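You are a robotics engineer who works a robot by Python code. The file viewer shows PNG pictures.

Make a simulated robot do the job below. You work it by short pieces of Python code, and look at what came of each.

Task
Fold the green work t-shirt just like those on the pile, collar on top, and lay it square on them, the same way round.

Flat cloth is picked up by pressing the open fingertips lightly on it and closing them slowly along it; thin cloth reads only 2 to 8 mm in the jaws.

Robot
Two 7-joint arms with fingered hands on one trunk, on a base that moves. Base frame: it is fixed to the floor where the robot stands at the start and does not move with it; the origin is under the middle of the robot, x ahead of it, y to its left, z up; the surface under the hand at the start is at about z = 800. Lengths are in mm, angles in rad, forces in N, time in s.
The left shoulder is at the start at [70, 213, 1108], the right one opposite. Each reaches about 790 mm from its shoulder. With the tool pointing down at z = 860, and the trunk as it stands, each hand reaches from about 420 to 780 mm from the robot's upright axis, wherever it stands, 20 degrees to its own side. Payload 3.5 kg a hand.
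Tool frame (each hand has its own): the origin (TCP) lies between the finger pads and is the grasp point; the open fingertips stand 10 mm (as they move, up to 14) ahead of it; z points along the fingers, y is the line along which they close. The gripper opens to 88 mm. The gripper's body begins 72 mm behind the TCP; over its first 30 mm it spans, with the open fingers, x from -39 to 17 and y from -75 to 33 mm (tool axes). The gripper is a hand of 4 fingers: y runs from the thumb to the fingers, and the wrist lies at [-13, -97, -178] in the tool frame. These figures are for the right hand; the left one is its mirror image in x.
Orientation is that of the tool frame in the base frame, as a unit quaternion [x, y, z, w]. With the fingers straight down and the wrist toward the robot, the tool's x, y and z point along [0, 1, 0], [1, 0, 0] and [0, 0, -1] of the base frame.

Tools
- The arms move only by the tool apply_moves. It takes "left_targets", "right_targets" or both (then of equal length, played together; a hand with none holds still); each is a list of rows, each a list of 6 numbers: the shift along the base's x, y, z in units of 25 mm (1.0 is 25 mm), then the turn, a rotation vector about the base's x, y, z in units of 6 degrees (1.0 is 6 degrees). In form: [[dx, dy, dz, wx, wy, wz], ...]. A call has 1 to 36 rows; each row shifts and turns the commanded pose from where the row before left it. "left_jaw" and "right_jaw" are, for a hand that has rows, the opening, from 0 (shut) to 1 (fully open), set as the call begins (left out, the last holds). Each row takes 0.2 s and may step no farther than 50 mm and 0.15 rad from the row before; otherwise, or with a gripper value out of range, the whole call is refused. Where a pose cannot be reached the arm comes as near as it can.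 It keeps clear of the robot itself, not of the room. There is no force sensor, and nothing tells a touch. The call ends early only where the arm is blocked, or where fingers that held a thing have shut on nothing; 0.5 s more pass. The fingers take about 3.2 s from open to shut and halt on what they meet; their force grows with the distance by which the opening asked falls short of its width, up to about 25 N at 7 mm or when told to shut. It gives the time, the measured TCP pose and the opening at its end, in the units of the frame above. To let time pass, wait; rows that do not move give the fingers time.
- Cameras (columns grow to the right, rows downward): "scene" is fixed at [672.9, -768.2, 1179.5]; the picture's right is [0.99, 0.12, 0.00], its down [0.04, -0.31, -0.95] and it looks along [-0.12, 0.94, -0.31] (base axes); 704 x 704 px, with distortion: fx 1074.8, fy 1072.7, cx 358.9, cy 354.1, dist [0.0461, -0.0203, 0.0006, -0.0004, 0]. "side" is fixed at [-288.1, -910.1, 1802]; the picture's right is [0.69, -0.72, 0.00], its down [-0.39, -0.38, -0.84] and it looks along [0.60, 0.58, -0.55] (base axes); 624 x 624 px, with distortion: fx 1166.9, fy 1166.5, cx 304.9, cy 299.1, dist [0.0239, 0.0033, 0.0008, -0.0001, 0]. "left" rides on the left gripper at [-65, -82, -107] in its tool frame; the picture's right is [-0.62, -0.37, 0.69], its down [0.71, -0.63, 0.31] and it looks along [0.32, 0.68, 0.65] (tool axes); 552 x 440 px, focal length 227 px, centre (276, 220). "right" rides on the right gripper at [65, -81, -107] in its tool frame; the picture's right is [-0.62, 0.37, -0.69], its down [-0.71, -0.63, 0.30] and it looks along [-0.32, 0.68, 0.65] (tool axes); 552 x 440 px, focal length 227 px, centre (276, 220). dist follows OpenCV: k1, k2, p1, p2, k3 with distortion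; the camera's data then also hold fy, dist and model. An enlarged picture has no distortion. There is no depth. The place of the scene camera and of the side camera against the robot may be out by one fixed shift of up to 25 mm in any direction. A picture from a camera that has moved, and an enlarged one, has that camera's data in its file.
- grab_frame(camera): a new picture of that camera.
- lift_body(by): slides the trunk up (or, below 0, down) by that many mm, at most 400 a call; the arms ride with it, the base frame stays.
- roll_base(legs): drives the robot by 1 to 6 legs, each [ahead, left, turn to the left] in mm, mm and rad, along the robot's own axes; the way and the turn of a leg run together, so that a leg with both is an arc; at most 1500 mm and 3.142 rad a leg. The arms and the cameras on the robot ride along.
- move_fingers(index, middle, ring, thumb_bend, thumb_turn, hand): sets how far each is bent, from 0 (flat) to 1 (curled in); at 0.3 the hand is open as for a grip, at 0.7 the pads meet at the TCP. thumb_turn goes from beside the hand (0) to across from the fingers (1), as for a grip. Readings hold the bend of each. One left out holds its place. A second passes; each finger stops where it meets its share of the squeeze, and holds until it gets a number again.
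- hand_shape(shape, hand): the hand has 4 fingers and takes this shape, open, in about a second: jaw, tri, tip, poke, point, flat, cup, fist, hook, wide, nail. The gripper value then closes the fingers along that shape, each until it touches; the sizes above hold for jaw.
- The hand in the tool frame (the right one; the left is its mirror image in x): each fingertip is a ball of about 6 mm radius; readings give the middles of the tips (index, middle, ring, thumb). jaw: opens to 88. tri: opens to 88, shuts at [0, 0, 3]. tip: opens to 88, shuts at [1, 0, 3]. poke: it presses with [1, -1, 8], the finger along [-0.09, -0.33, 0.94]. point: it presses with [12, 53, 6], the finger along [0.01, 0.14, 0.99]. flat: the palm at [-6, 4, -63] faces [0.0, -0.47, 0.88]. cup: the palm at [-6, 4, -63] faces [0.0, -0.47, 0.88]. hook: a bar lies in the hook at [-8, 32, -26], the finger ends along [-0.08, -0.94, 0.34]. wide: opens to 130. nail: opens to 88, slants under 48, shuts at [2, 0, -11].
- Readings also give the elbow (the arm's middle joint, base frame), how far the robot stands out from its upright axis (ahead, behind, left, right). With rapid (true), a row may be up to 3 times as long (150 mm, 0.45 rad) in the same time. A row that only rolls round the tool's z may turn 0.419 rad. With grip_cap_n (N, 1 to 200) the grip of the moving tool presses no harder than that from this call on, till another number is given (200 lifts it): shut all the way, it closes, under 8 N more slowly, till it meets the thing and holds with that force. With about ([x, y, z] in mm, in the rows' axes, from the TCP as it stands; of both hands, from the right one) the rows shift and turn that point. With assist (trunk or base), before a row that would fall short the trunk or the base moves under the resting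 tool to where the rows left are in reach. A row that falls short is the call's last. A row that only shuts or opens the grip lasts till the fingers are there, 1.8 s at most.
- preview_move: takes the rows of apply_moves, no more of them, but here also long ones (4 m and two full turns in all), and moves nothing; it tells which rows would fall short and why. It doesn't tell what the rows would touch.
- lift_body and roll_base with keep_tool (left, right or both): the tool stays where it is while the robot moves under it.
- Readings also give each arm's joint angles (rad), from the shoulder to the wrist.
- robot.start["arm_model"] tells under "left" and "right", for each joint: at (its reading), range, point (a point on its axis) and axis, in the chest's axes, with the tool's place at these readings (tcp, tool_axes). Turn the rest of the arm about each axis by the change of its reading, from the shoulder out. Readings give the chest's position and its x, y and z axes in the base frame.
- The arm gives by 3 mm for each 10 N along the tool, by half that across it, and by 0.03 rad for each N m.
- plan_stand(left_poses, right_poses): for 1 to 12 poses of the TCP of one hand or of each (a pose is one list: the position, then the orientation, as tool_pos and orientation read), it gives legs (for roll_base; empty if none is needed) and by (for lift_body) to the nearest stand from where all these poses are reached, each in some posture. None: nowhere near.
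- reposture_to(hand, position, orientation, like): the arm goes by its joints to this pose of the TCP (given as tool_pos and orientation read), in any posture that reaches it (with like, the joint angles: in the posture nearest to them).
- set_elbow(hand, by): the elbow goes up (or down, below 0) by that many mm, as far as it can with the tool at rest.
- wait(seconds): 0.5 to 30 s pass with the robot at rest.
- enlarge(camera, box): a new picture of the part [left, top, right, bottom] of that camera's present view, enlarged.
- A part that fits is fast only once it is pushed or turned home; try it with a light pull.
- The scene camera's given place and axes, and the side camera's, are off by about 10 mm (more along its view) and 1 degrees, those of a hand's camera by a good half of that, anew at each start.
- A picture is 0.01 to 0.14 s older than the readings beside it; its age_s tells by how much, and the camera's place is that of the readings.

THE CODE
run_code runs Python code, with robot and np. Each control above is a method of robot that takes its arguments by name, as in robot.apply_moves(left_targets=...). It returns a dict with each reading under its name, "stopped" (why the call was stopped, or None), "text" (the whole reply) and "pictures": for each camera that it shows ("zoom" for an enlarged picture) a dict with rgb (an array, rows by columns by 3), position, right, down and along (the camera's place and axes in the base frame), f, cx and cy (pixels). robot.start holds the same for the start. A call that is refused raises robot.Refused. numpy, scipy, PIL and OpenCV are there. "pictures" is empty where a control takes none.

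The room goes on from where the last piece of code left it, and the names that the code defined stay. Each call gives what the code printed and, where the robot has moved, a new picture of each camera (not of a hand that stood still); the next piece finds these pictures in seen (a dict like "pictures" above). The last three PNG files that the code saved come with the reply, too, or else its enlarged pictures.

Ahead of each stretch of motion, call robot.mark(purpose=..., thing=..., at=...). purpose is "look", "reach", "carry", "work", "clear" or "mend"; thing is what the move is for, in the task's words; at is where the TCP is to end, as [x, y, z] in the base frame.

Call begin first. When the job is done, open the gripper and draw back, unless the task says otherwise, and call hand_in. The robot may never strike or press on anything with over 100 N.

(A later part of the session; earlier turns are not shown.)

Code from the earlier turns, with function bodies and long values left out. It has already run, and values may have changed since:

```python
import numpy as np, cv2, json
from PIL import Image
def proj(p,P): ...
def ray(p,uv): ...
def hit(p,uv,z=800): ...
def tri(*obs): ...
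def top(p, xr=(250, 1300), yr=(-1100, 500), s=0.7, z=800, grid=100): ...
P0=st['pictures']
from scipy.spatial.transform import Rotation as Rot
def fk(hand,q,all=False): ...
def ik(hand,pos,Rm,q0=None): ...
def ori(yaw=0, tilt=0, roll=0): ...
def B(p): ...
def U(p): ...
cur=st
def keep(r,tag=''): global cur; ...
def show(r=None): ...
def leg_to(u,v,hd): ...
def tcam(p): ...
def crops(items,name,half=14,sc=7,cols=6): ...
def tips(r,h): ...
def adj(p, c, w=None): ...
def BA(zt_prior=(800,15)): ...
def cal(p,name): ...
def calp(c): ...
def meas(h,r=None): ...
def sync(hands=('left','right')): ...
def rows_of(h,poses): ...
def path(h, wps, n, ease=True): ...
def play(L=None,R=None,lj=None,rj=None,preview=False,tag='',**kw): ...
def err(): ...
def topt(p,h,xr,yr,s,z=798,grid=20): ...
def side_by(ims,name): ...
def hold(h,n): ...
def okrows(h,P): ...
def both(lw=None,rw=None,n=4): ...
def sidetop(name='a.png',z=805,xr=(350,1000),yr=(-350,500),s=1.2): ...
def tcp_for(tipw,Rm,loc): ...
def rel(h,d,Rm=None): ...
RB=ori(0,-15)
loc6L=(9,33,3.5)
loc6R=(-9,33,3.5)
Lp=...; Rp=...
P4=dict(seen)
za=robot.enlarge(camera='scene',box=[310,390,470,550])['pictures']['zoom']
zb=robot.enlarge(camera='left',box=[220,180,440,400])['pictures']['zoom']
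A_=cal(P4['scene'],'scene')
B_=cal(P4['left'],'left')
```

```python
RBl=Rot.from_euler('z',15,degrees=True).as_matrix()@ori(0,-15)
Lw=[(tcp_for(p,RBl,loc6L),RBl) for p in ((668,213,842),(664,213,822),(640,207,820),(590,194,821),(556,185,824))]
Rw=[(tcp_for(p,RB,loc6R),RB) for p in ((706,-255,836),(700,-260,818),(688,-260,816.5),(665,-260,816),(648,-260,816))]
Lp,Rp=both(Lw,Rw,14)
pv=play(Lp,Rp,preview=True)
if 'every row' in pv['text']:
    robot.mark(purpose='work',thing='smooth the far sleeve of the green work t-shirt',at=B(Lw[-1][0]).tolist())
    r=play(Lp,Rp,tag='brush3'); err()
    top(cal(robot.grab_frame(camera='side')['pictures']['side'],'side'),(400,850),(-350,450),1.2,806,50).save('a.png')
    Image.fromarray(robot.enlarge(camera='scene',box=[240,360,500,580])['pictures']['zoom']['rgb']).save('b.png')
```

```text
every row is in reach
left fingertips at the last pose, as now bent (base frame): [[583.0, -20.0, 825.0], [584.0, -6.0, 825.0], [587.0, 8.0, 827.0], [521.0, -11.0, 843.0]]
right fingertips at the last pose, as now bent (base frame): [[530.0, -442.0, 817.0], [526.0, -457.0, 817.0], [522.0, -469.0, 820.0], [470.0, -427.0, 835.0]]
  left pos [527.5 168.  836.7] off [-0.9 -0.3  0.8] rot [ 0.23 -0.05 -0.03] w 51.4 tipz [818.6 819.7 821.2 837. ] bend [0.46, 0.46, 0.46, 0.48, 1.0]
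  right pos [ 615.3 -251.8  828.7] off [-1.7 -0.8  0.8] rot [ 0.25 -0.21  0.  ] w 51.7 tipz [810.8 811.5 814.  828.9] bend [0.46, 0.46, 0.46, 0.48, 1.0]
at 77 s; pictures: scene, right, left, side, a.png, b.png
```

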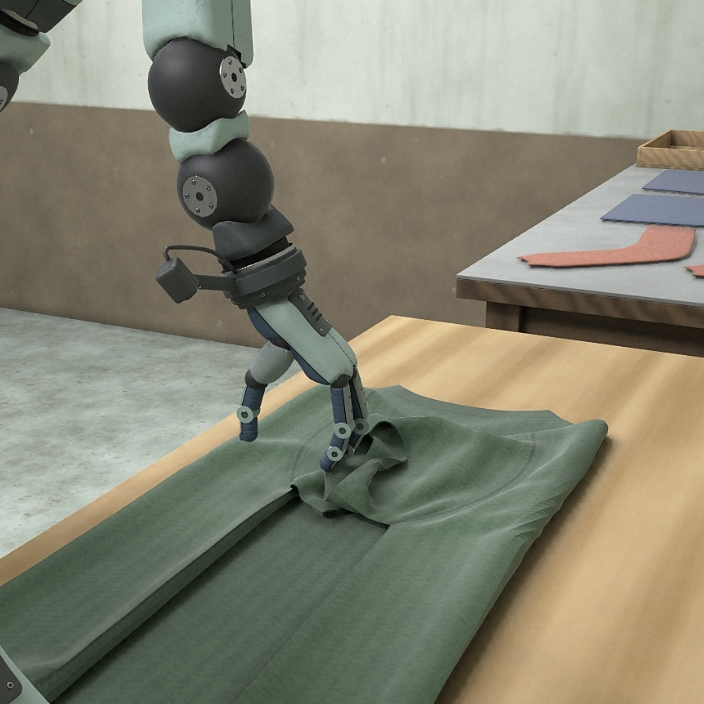

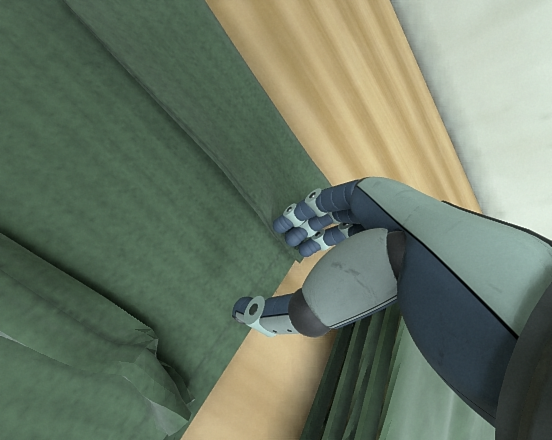

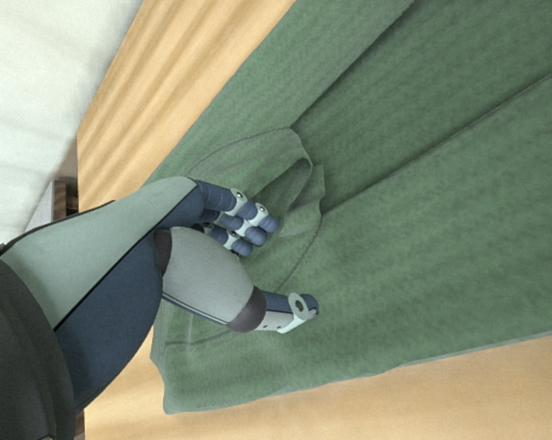

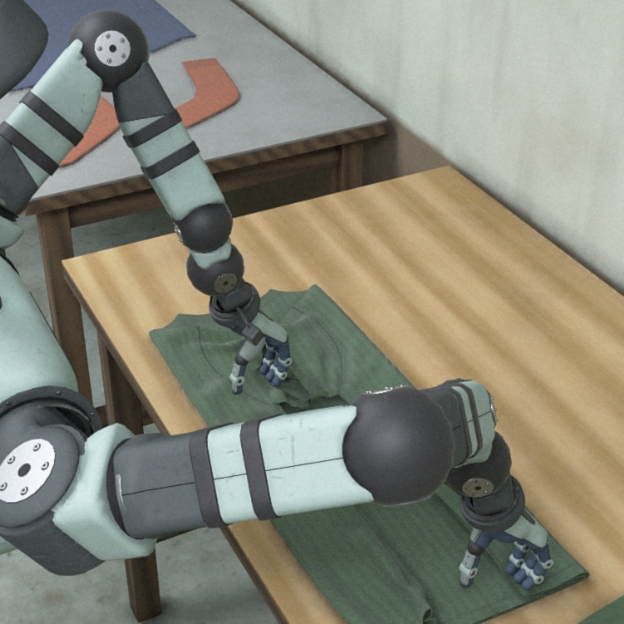

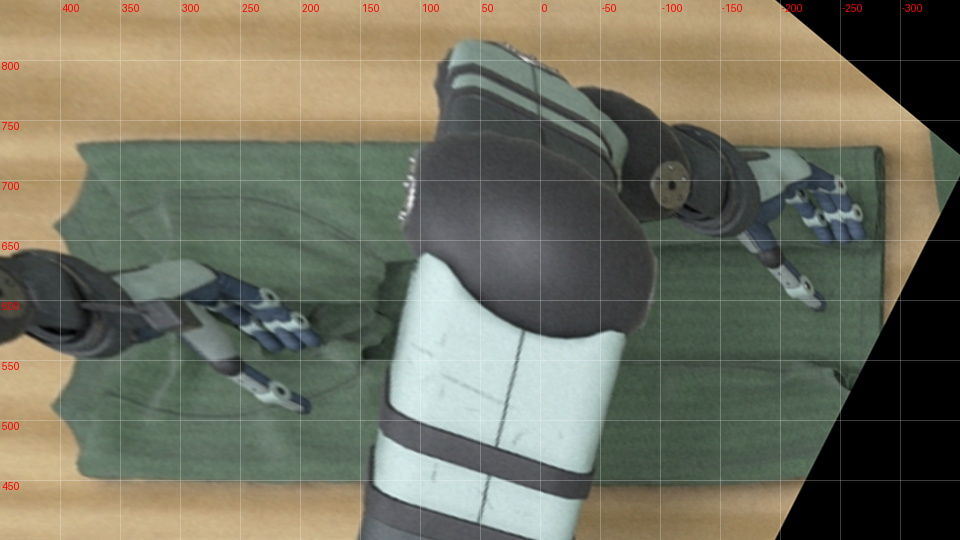

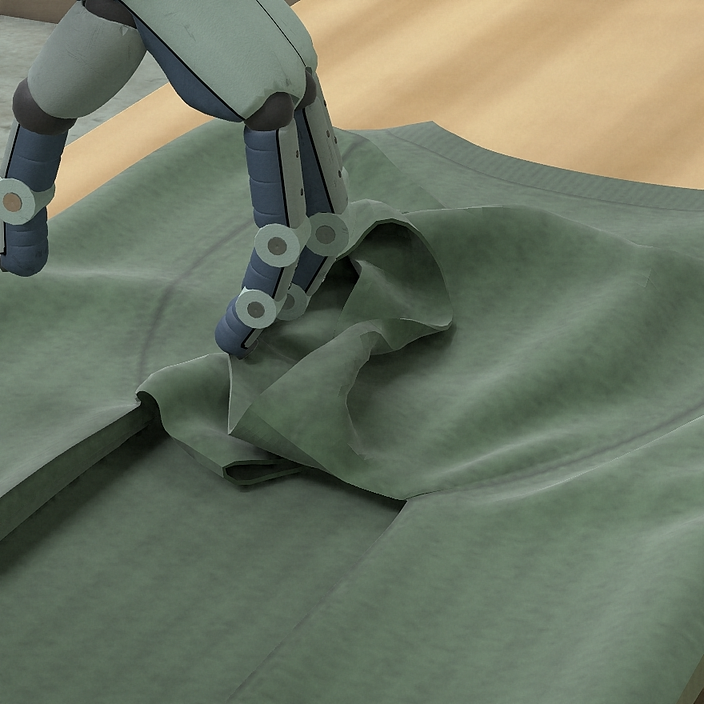

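```python
A_=cal(seen['scene'],'scene')
for uv in ((406.9,460),(387.7,422),(378,461)): print([hit(A_,uv,z).round() for z in (818,828,840)])
RB2=ori(0,-8)
Lw=[(tcp_for((545,184,842),RBl,loc6L),RBl),(tcp_for((590,212,868),RB2,loc6L),RB2),(tcp_for((640,238,852),RB2,loc6L),RB2)]
Rw=[(tcp_for((634,-260,822),RB,loc6R),RB),((590,-245,880),ori(0,-10))]
Lp,Rp=both(Lw,Rw,8)
r=play(Lp,Rp,tag='brush4a'); err()
P4=dict(scene=robot.grab_frame(camera='scene')['pictures']['scene'],left=robot.grab_frame(camera='left')['pictures']['left'])
za=robot.enlarge(camera='scene',box=[300,390,470,550])['pictures']['zoom']
zb=robot.enlarge(camera='left',box=[220,150,440,370])['pictures']['zoom']
side_by([Image.fromarray(za['rgb']),Image.fromarray(zb['rgb'])],'a.png')
topt(cal(P4['left'],'left'),'left',(480,760),(80,340),2.4,822,20).save('b.png')
```

```text
[array([606., 214., 818.]), array([615., 194., 828.]), array([625., 169., 840.])]
[array([561., 281., 818.]), array([570., 258., 828.]), array([582., 231., 840.])]
[array([587., 203., 818.]), array([596., 182., 828.]), array([607., 158., 840.])]
  left pos [606.9 229.8 859.7] off [-0.9  0.8 -0.4] rot [-0.05  0.22  0.15] w 51.4 tipz [845.1 846.2 847.8 856.1] bend [0.46, 0.46, 0.46, 0.48, 1.0]
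  right pos [ 588.4 -244.9  880.8] off [-1.6  0.1  0.8] rot [-0.   -0.13  0.05] w 51.7 tipz [865.6 866.2 868.9 878.2] bend [0.46, 0.46, 0.46, 0.48, 1.0]
at 79 s; pictures: scene, right, left, side, a.png, b.png
```

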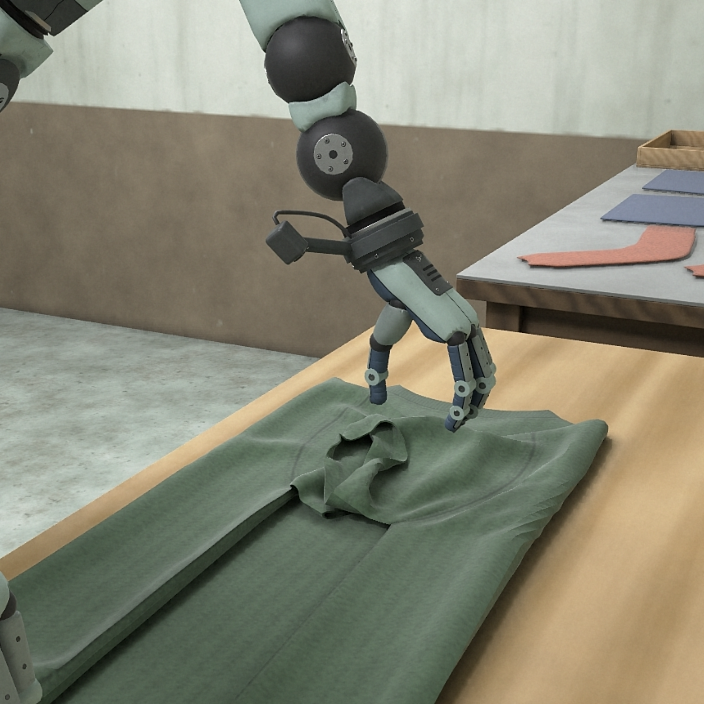

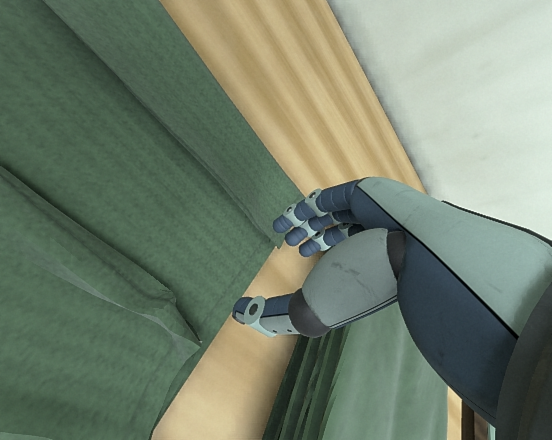

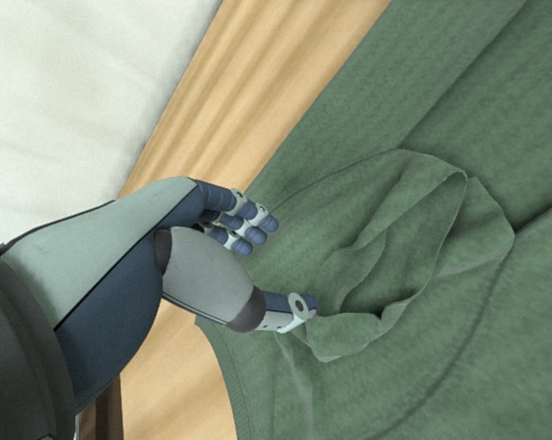

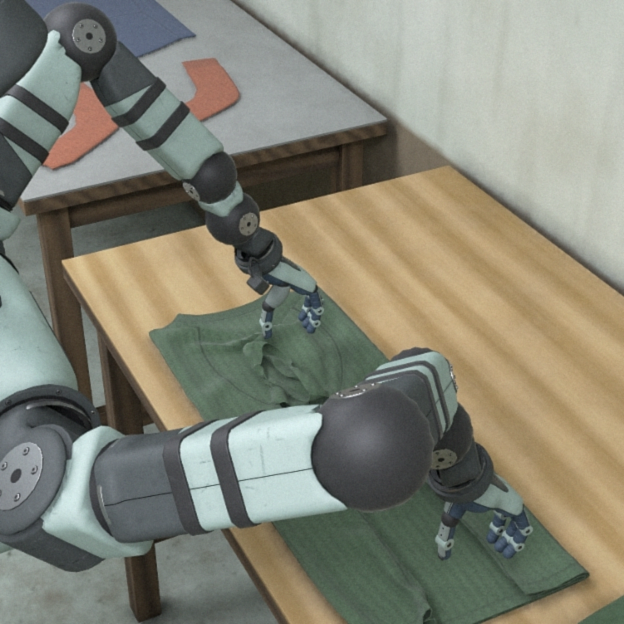

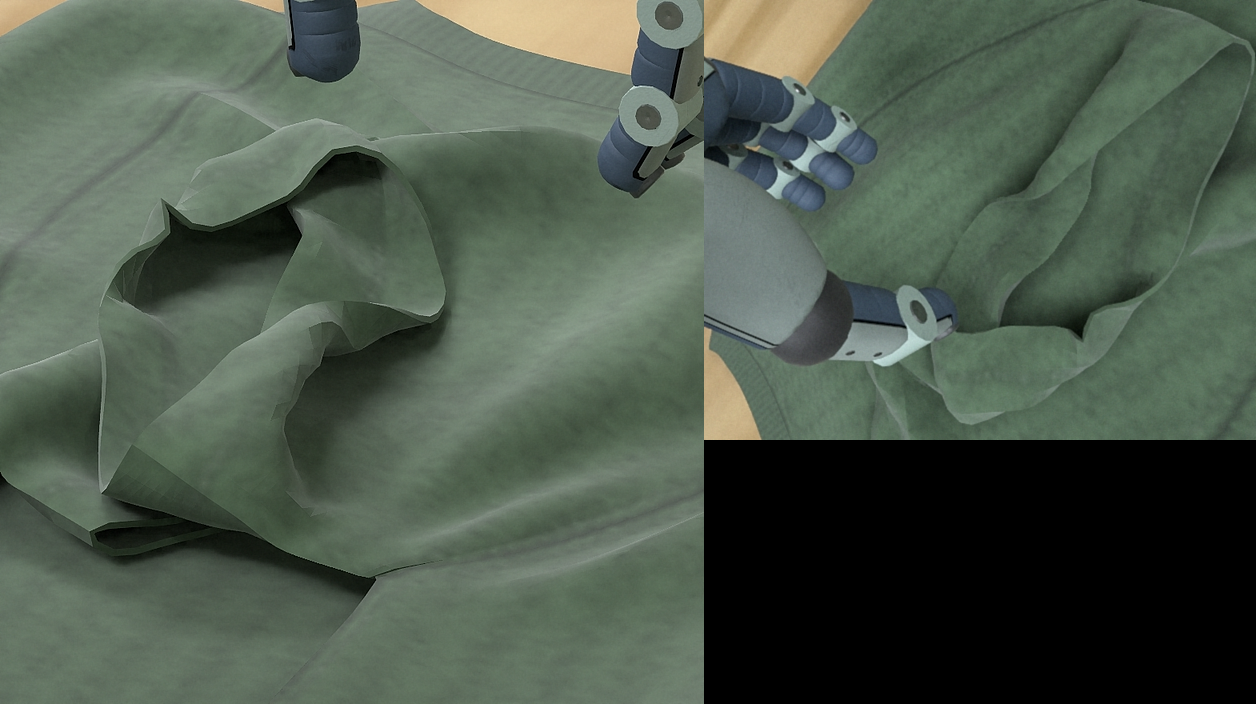

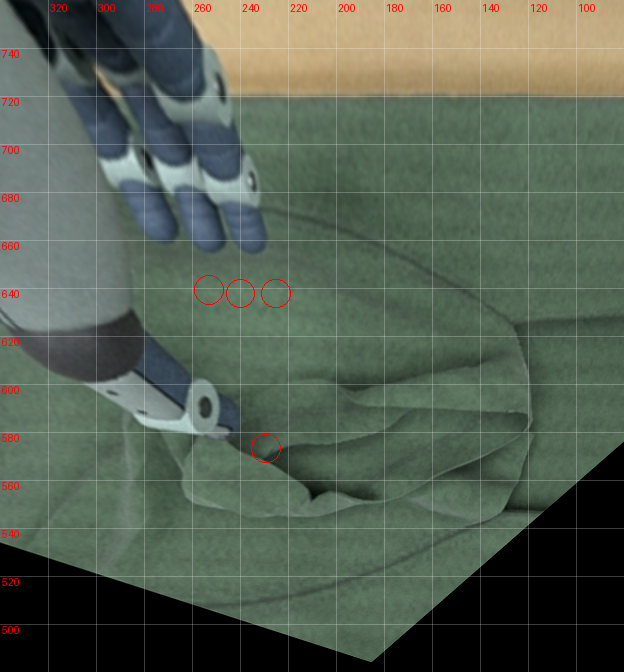

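```python
RB3=Rot.from_euler('z',-12,degrees=True).as_matrix()@ori(0,-26)
Lw=[(tcp_for(p,RB3,loc6L),RB3) for p in ((636,212,834),(628,210,820),(600,218,820),(560,233,821),(528,246,821))]
Lp,_=both(Lw,None,14)
pv=play(Lp,None,preview=True)
if 'every row' in pv['text']:
    r=play(Lp,None,tag='brush4'); err()
    Image.fromarray(robot.enlarge(camera='scene',box=[240,360,500,580])['pictures']['zoom']['rgb']).save('b.png')
```

```text
every row is in reach
left fingertips at the last pose, as now bent (base frame): [[570.0, 49.0, 821.0], [578.0, 61.0, 822.0], [587.0, 72.0, 824.0], [524.0, 83.0, 852.0]]
  left pos [497.9 243.4 838.6] off [-0.7  0.3 -0. ] rot [ 0.08 -0.22 -0.06] w 51.5 tipz [815.1 816.2 817.3 845.1] bend [0.46, 0.46, 0.46, 0.48, 1.0]
  right pos [ 588.4 -244.9  880.8] off [-1.6  0.1  0.8] rot [-0.   -0.13  0.05] w 51.7 tipz [865.6 866.2 868.9 878.2] bend [0.46, 0.46, 0.46, 0.48, 1.0]
at 83 s; pictures: scene, left, side, b.png
```

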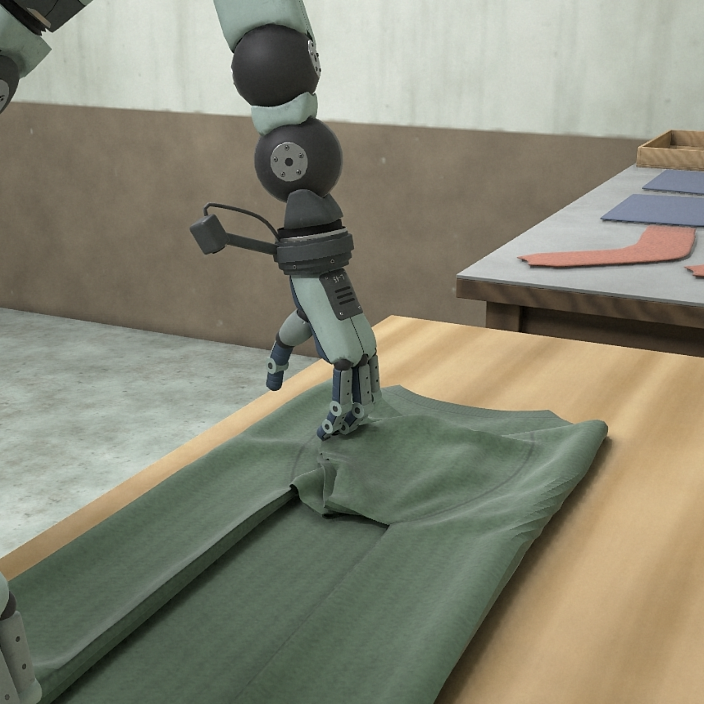

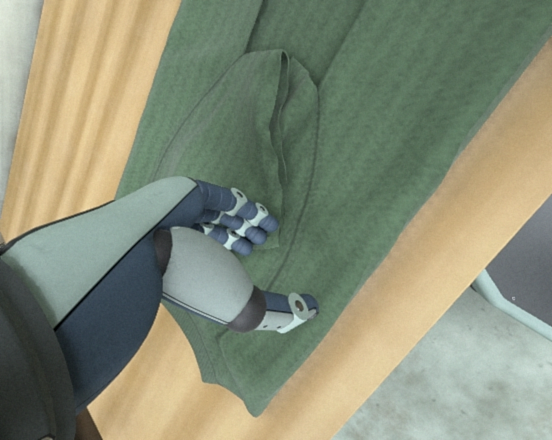

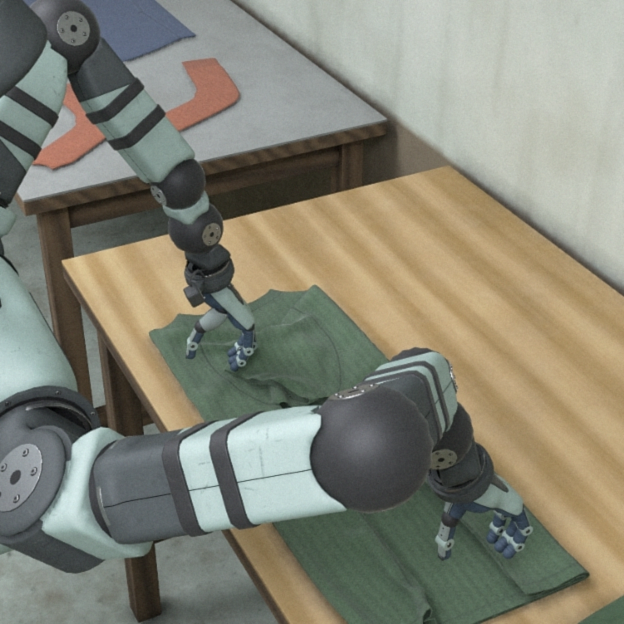

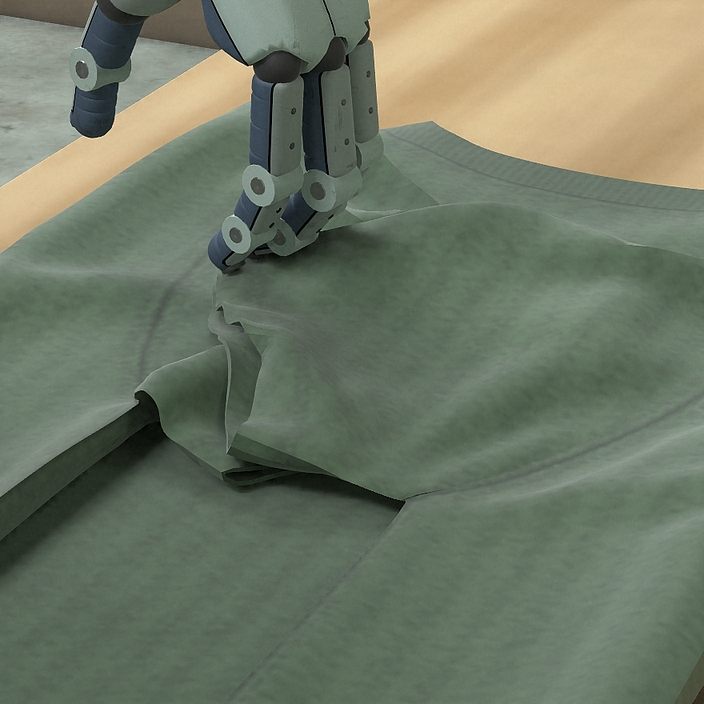

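```python
Sc=cal(P0['side'],'side'); Cc=cal(P0['scene'],'scene')
print('leg foot',hit(Sc,(138,621),0).round(),hit(Sc,(161,614),0).round(),hit(Sc,(130,608),0).round())
print('grey corner',tri((Cc,(457,276)),(Sc,(24,203))))
Rc=calp('Z1'); print('right leg foot',hit(Rc,(100,400),0).round(),hit(Rc,(112,380),0).round(), 'table right end',hit(Rc,(449,430),797).round(),hit(Rc,(456,270),797).round())
def Rz(a): return Rot.from_euler('z',a,degrees=True).as_matrix()
def stand_now():
    c=U(cur['chest position']); ax=U(cur['chest axes'][0]); return c[0],c[1],np.degrees(np.arctan2(ax[1],ax[0]))
def as_now(stand,poses,dz=0):
    u0,v0,h0=stand_now(); Q=Rz(h0-stand[2])
    return [(Q@(np.array(p,float)-[stand[0],stand[1],dz])+[u0,v0,0],Q@Rm) for p,Rm in poses]
def test(stand,Lw,Rw,dz=0):
    a={'left_targets':rows_of('left',as_now(stand,Lw,dz)),'right_targets':rows_of('right',as_now(stand,Rw,dz))}
    t=robot.preview_move(**a)['text']; return '\n'.join(l[:260] for l in t.split('\n') if 'fingertips' not in l)
print(stand_now())
def oh(t=0,yaw=-90): return Rz(yaw)@ori(0,t)
for hd,bu in ((-45,125),(-35,125),(-55,125),(-40,190)):
    dvs=[-350,-400,-450,-500,-550]
    print('==',hd,bu)
    print(test((bu,0,hd),[((688,d,815),oh()) for d in dvs],[((490,d,815),oh()) for d in dvs]))
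    dvs=[-350,-300,-250,-200,-150]
    print(test((bu,0,hd),[((688,d,835),oh(10)) for d in dvs],[((490,d,835),oh(10)) for d in dvs]))
```

```text
leg foot [442. 570.  -0.] [488. 566.   0.] [439. 608.   0.]
grey corner (array([406.75148589, 869.18260335, 793.76661981]), [np.float64(2.1796176366421878), np.float64(2.179617636642326)])
right leg foot [ 432. -827.    0.] [ 478. -829.    0.] table right end [ 544. -911.  797.] [ 790. -908.  797.]
(np.float64(104.60156357208272), np.float64(-5.229999835137724), np.float64(-0.24488928453562686))
== -45 125
left hand would fall short: row 3, 4, 5 (row 3: the arm is stretched; short by 13.0 mm and 0.0 rad; no clear posture reaches the last pose from here; it does with the base 200.0 mm ahead and 0.0 to the left; with assist the robot looks for a place from which t
right hand would fall short: row 1, 2, 3, 4, 5 (row 1: joint 2, 5 at its end (1 is at the shoulder); short by 20.0 mm and 0.07 rad; no clear posture reaches the last pose from here; it does with the base -71.0 mm ahead and 71.0 to the left and the trunk moved 
== -35 125
left hand would fall short: row 2, 3, 4, 5 (row 2: the arm is stretched; short by 14.0 mm and 0.0 rad; no clear posture reaches the last pose from here; it does with the base 200.0 mm ahead and 0.0 to the left; with assist the robot looks for a place from whic
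right hand would fall short: row 2, 3, 4, 5 (row 2: the arm would meet the robot's body; short by 34.0 mm and 0.0 rad; no clear posture reaches the last pose from here; it does with the base -71.0 mm ahead and 71.0 to the left and the trunk moved by 150.0; it 
== -55 125
left hand would fall short: row 4, 5 (row 4: the arm is stretched; short by 15.0 mm and 0.0 rad; no clear posture reaches the last pose from here; it does with the base 100.0 mm ahead and 0.0 to the left; with assist the robot looks for a place from which the 
right hand would fall short: row 1, 2 (row 1: the arm would meet the robot's body; short by 47.0 mm and 0.087 rad; another posture of the arm reaches the last pose; with assist the robot looks for a place from which the rows are in reach)
right hand would fall short: row 1, 2, 3, 4, 5 (row 1: the arm would meet the robot's body; short by 71.0 mm and 0.157 rad; no clear posture reaches the last pose from here; it does with the base -141.0 mm ahead and 141.0 to the left and the trunk moved by 150
== -40 190
left hand would fall short: row 4, 5 (row 4: the arm is stretched; short by 38.0 mm and 0.0 rad; no clear posture reaches the last pose from here; it does with the base 200.0 mm ahead and 0.0 to the left; with assist the robot looks for a place from which the 
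right hand would fall short: row 2, 3, 4, 5 (row 2: the arm would meet the robot's body; short by 30.0 mm and 0.0 rad; no clear posture reaches the last pose from here; it does with the base -141.0 mm ahead and 141.0 to the left and the trunk moved by -150.0;
at 83 s; pictures: scene, side
```

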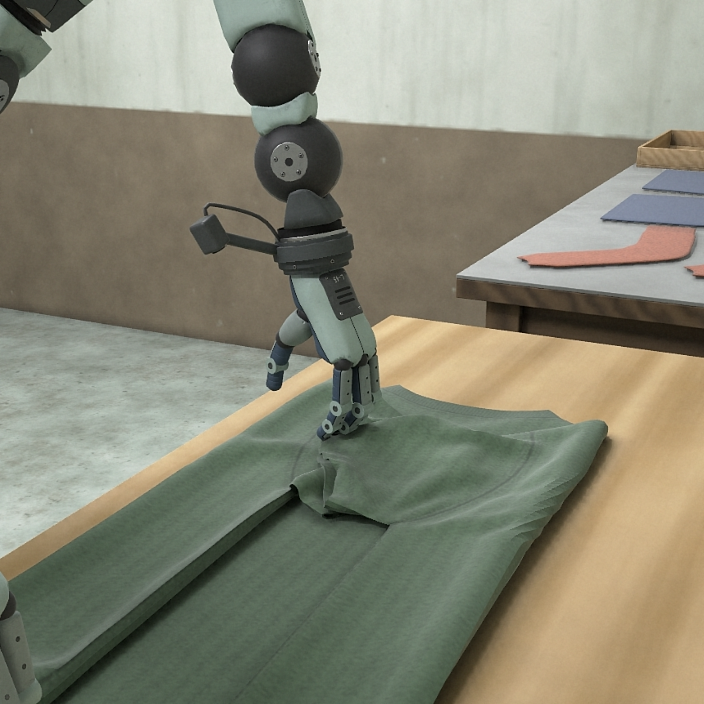

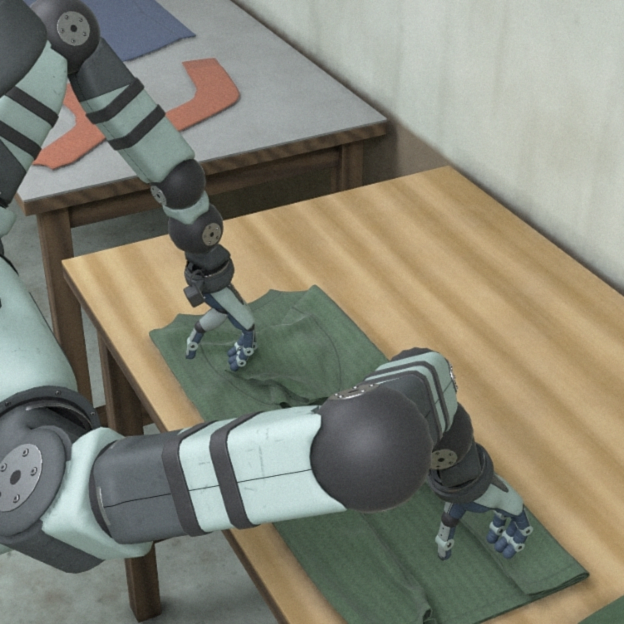

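```python
import time
def feas(h,ahead,left,z,yaw,tilt=0):
    P=as_now((0,0,0),[((ahead,left,z),Rz(yaw)@ori(0,tilt))])
    t=robot.preview_move(**{h+'_targets':rows_of(h,P)})['text']
    if 'every row' in t: return 'O'
    if 'another posture' in t: return 'p'
    if 'last pose is in reach with the trunk' in t: return 't'
    if 'stretched' in t: return 's'
    if 'body' in t: return 'b'
    return 'x'
t0=time.time()
for yaw in (-20,-40,-60):
    print('right yaw',yaw,' lateral: -200 -150 -100 -50 0 50 100')
    for a in (650,575,500,425):
        print(a,' '.join(feas('right',a,l,815,yaw) for l in (-200,-150,-100,-50,0,50,100)))
print(time.time()-t0)
```

```text
right yaw -20  lateral: -200 -150 -100 -50 0 50 100
650 O O O O O p b
575 O O O O O O O
500 O O O O O O O
425 O O O O O O p
right yaw -40  lateral: -200 -150 -100 -50 0 50 100
650 O O O O p x x
575 O O O O O p x
500 O O O O O p p
425 O O O O O t t
right yaw -60  lateral: -200 -150 -100 -50 0 50 100
650 O O p p x x x
575 O O O O p t x
500 O O O O t t b
425 O O O O t t b
9.11336374282837
at 83 s; pictures: scene, side
```

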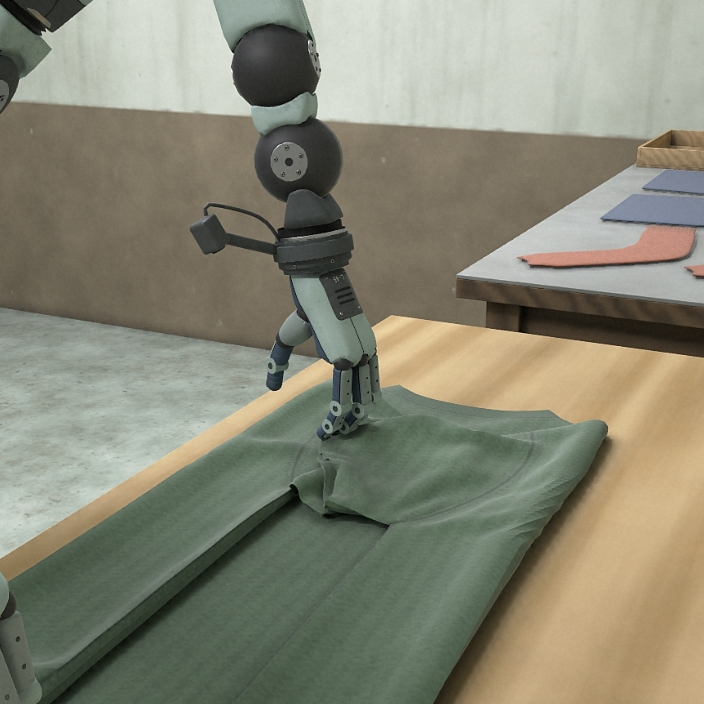

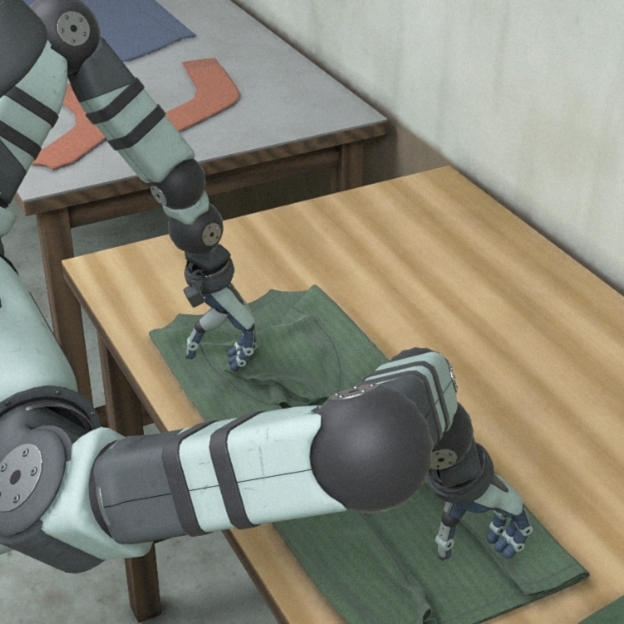

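```python
lats=(-250,-200,-150,-100,-50,0,50,100,150,200,250)
print(lats)
for bu in (150,200):
    for z in (815,1020):
        print(bu,z,'L',' '.join(feas('left',688-bu,l,z,-90) for l in lats),'  R',' '.join(feas('right',490-bu,l,z,90) for l in lats))
for bu in (150,200):
    print(bu,'tilt L+30',' '.join(feas('left',688-bu,l,835,-90,30) for l in lats),'  R-30',' '.join(feas('right',490-bu,l,835,90,-30) for l in lats))
```

```text
(-250, -200, -150, -100, -50, 0, 50, 100, 150, 200, 250)
150 815 L x t O O O O O O O O O   R O O O O O O O O O O t
150 1020 L b t O O O O O O O O O   R O O O O O O O O O t x
200 815 L x O O O O O O O O O O   R O O O O O O O O O O O
200 1020 L x O O O O O O O O O O   R O O O O O O O O O O p
150 tilt L+30 O O O O O O O O O O O   R-30 O O O O O O O O t b b
200 tilt L+30 O O O O O O O O O O O   R-30 O O O O O O O O O b b
at 83 s; pictures: scene, side
```

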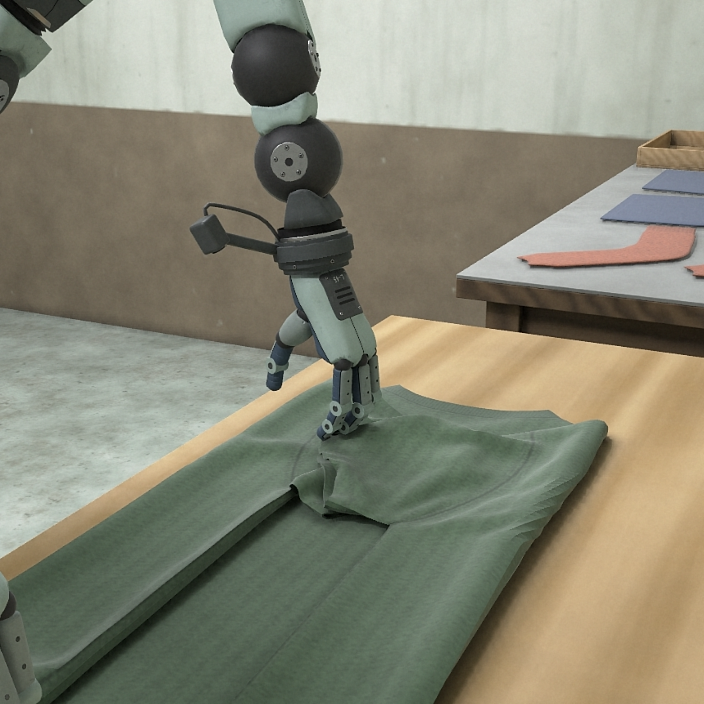

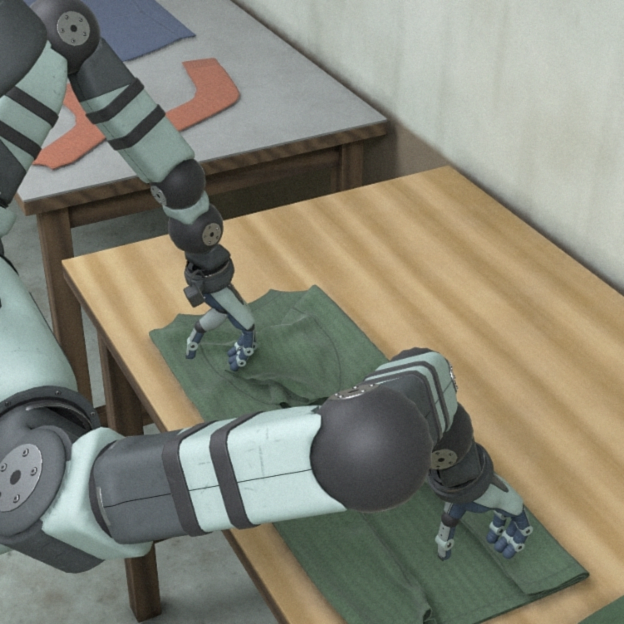

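```python
def oL(t=0): return Rz(-90)@ori(0,t)
def oR(t=0): return Rz(90)@ori(0,-t)
for bu in (185,200):
  for l0 in (-90,-120):
    way=[(l0,850,0),(l0,812,0),(l0,950,5),(l0,1110,10),(l0+80,1050,15),(l0+170,950,22),(l0+250,840,28)]
    print(bu,l0,test((bu,0,0),[((688,v,z),oL(t)) for v,z,t in way],[((490,v,z),oR(t)) for v,z,t in way]))
print('crease stand')
for bu,dv,hd in ((200,-420,-50),(200,-400,-45),(200,-450,-55)):
    way=[(dv,850,0),(dv,815,0),(dv+20,950,5),(dv+20,1100,15),(dv+20,1215,25)]
    print(bu,dv,hd,test((bu,0,hd),[((690,v,z),oh(t)) for v,z,t in way],[((490,v,z),oh(t)) for v,z,t in way]))
print('pile')
for bu in (60,120):
    way=[(700,1215,25),(790,1200,30),(700,1100,30),(600,980,30),(490,860,30)]
    print(bu,test((bu,0,0),[((u,100,z),ori(0,t)) for u,z,t in way],[((u,-100,z),ori(0,t)) for u,z,t in way]))
```

```text
185 -90 every row is in reach
185 -120 every row is in reach
200 -90 every row is in reach
200 -120 right hand would fall short: row 3 (row 3: joint 4 at its end (1 is at the shoulder); short by 46.0 mm and 0.035 rad; another posture of the arm reaches the last pose; with assist the robot looks for a place from which the rows are in reach)
crease stand
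200 -420 -50 right hand would fall short: row 5 (row 5: the arm would meet the robot's body; short by 105.0 mm and 0.175 rad; no clear posture reaches the last pose from here; it does with the base 0.0 mm ahead and 100.0 to the left; it does with the tool turned by [0.244,
200 -400 -45 right hand would fall short: row 5 (row 5: the arm would meet the robot's body; short by 50.0 mm and 0.07 rad; no clear posture reaches the last pose from here; it does with the base 0.0 mm ahead and 100.0 to the left; it does with the tool turned by [0.244, -
200 -450 -55 right hand would fall short: row 4, 5 (row 4: the arm would meet the robot's body; short by 68.0 mm and 0.07 rad; no clear posture reaches the last pose from here; it does with the base 0.0 mm ahead and 100.0 to the left; it does with the tool turned by [0.244
pile
60 left hand would fall short: row 5 (row 5: the arm would meet the robot's body; short by 57.0 mm and 0.0 rad; another posture of the arm reaches the last pose; with assist the robot looks for a place from which the rows are in reach)
right hand would fall short: row 5 (row 5: the arm would meet the robot's body; short by 56.0 mm and 0.0 rad; another posture of the arm reaches the last pose; with assist the robot looks for a place from which the rows are in reach)
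120 left hand would fall short: row 5 (row 5: joint 4, 5 at its end (1 is at the shoulder); short by 113.0 mm and 0.0 rad; the last pose is in reach with the trunk moved by 50.0 mm; with assist the robot looks for a place from which the rows are in reach)
right hand would fall short: row 5 (row 5: joint 4, 5 at its end (1 is at the shoulder); short by 119.0 mm and 0.0 rad; the last pose is in reach with the trunk moved by 50.0 mm; with assist the robot looks for a place from which the rows are in reach)
at 83 s; pictures: scene, side
```

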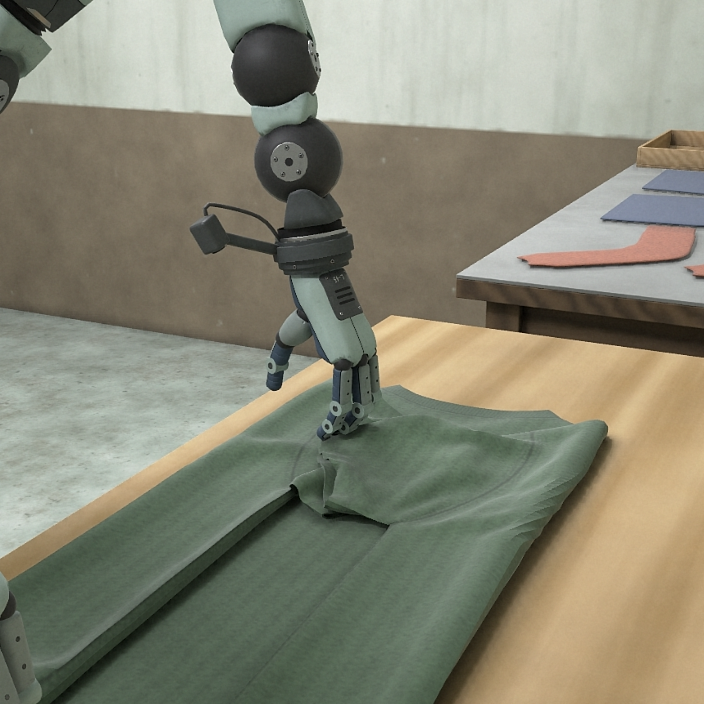

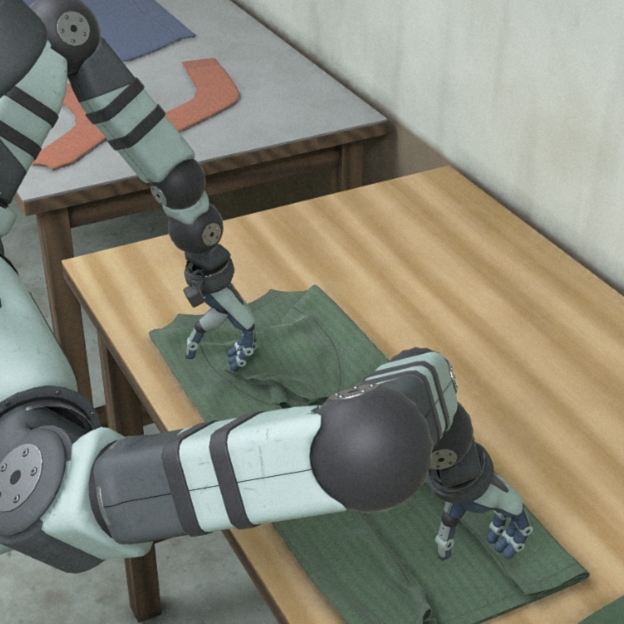

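```python
STD=(185,-162,0)
(pl_,Rl_),=as_now(STD,[((686,-252,862),oL())]); (pr_,Rr_),=as_now(STD,[((490,-252,862),oR())])
Lp,Rp=both([((492,240,865),Rz(-20)@ori(0,-20)),((570,110,895),Rz(-55)@ori(0,-6)),(pl_,Rl_)],[((490,-200,892),Rz(45)@ori(0,-4)),(pr_,Rr_)],14)
pv=play(Lp,Rp,preview=True)
if 'every row' in pv['text']:
    robot.mark(purpose='reach',thing='hem corners of the green work t-shirt',at=B([686,-252,812]).tolist())
    r=play(Lp,Rp,lj=0.55,rj=0.55,tag='tohem'); err()
    r=keep(robot.roll_base(legs=[leg_to(*STD)]),'base5'); sync(); show(); print(stand_now())
    side_by([topt(cal(robot.grab_frame(camera='left')['pictures']['left'],'left'),'left',(420,760),(-340,-120),2.5,805,20),topt(cal(robot.grab_frame(camera='right')['pictures']['right'],'right'),'right',(420,760),(-340,-120),2.5,805,20)],'b.png')
```

```text
every row is in reach
left fingertips at the last pose, as now bent (base frame): [[524.0, -317.0, 858.0], [538.0, -322.0, 859.0], [551.0, -328.0, 861.0], [551.0, -258.0, 860.0]]
right fingertips at the last pose, as now bent (base frame): [[360.0, -192.0, 859.0], [374.0, -197.0, 860.0], [386.0, -201.0, 863.0], [343.0, -255.0, 861.0]]
  left pos [604.2 -98.8 862.4] off [-1.  -1.4  0.4] rot [-0.21 -0.15 -0.09] w 48.3 tipz [853.3 853.4 856.4 854.1] bend [0.48, 0.48, 0.48, 0.48, 1.0]
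  right pos [407.  -97.3 863.1] off [-2.2 -0.7  1.1] rot [ 0.13 -0.09  0.02] w 48.0 tipz [853.3 854.3 856.7 854.8] bend [0.48, 0.48, 0.48, 0.49, 1.0]
t 88.2 stopped None base uv [ 179. -157.] hd 0.0 chest z 1106.8 out [560.0, 260.0, 270.0, 490.0]
  left [ 684.4 -249.7  861.7] zdir [-0.002 -0.    -1.   ] ydir [-0.002 -1.     0.   ] w 48.3 q [2.012, -0.049, 0.627, 1.37, -0.089, -0.515, -1.237]
  right [ 487.2 -249.2  863.4] zdir [ 0.002  0.002 -1.   ] ydir [0.004 1.    0.002] w 48.0 q [2.166, 0.834, 0.759, 2.447, 0.414, -0.068, -1.67]
(np.float64(184.6448961856048), np.float64(-159.36810318444287), np.float64(-0.12347975725878735))
at 88 s; pictures: scene, right, left, side, b.png
```

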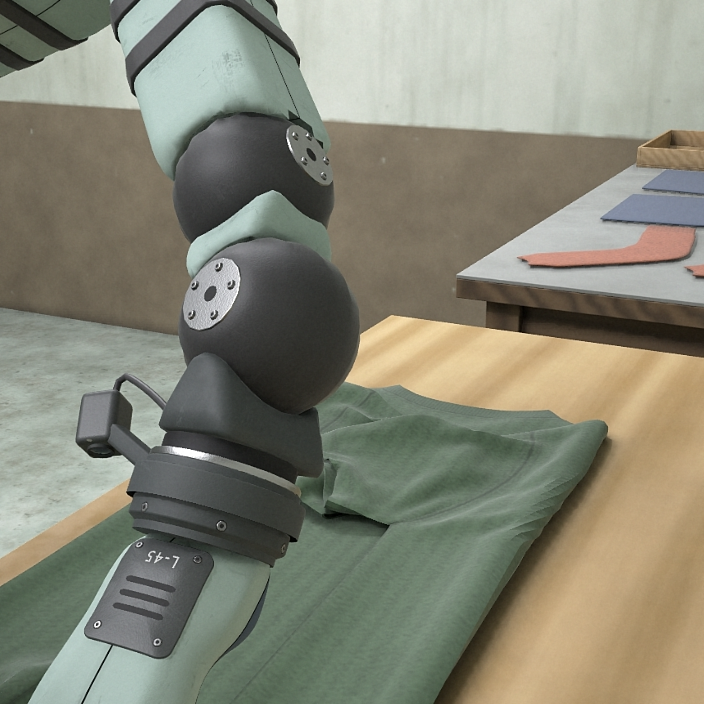

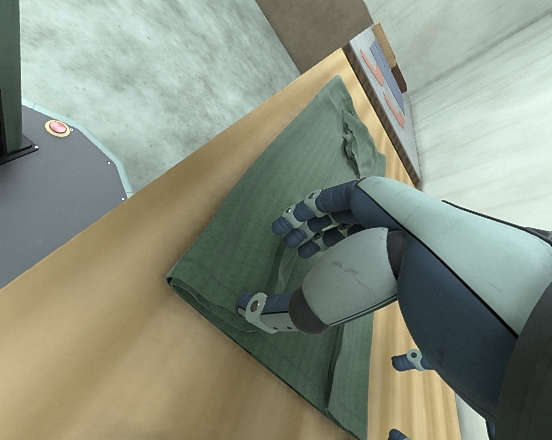

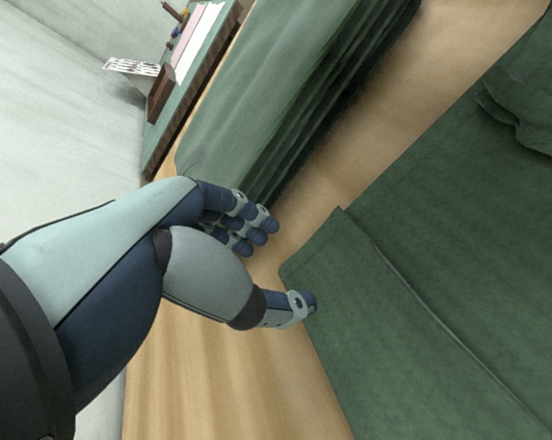

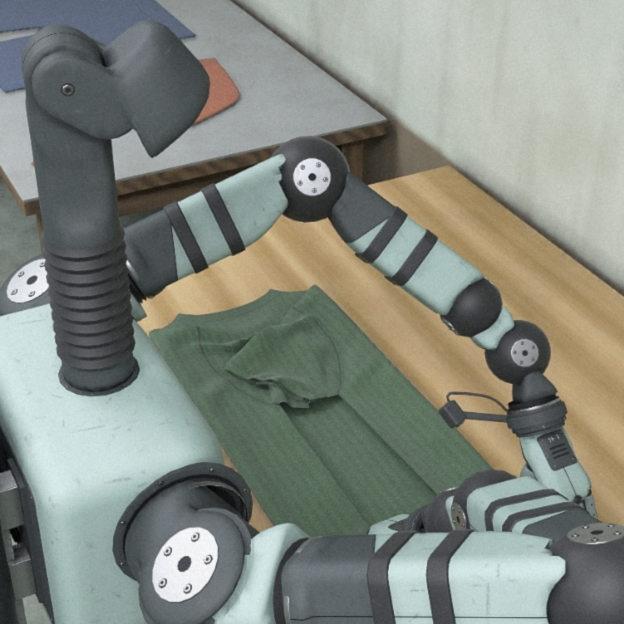

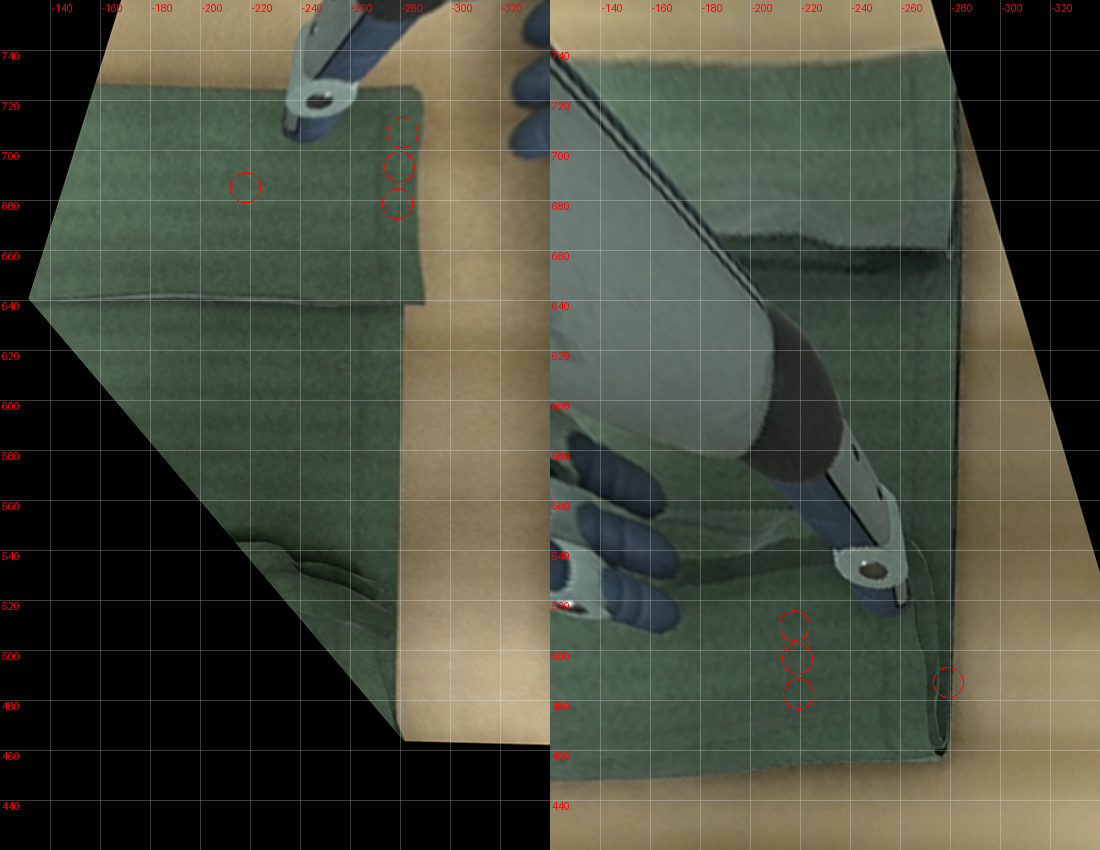

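```python
Lp,Rp=both([((683,-246,830),oL()),((683,-246,812),oL())],[((489,-237,830),oR()),((489,-237,812),oR())],6)
r=play(Lp,Rp,tag='down'); err()
```

```text
left pos [ 682.8 -245.9  812.9] off [-0.2  0.1  0.9] rot [-0.11 -0.02 -0.11] w 48.3 tipz [803.8 803.9 806.8 804.6] bend [0.48, 0.48, 0.48, 0.48, 1.0]
  right pos [ 488.9 -236.9  813.2] off [-0.1  0.1  1.2] rot [ 0.26 -0.19 -0.11] w 48.1 tipz [803.4 804.5 806.9 804.7] bend [0.48, 0.49, 0.48, 0.49, 1.0]
at 90 s; pictures: scene, right, left, side
```

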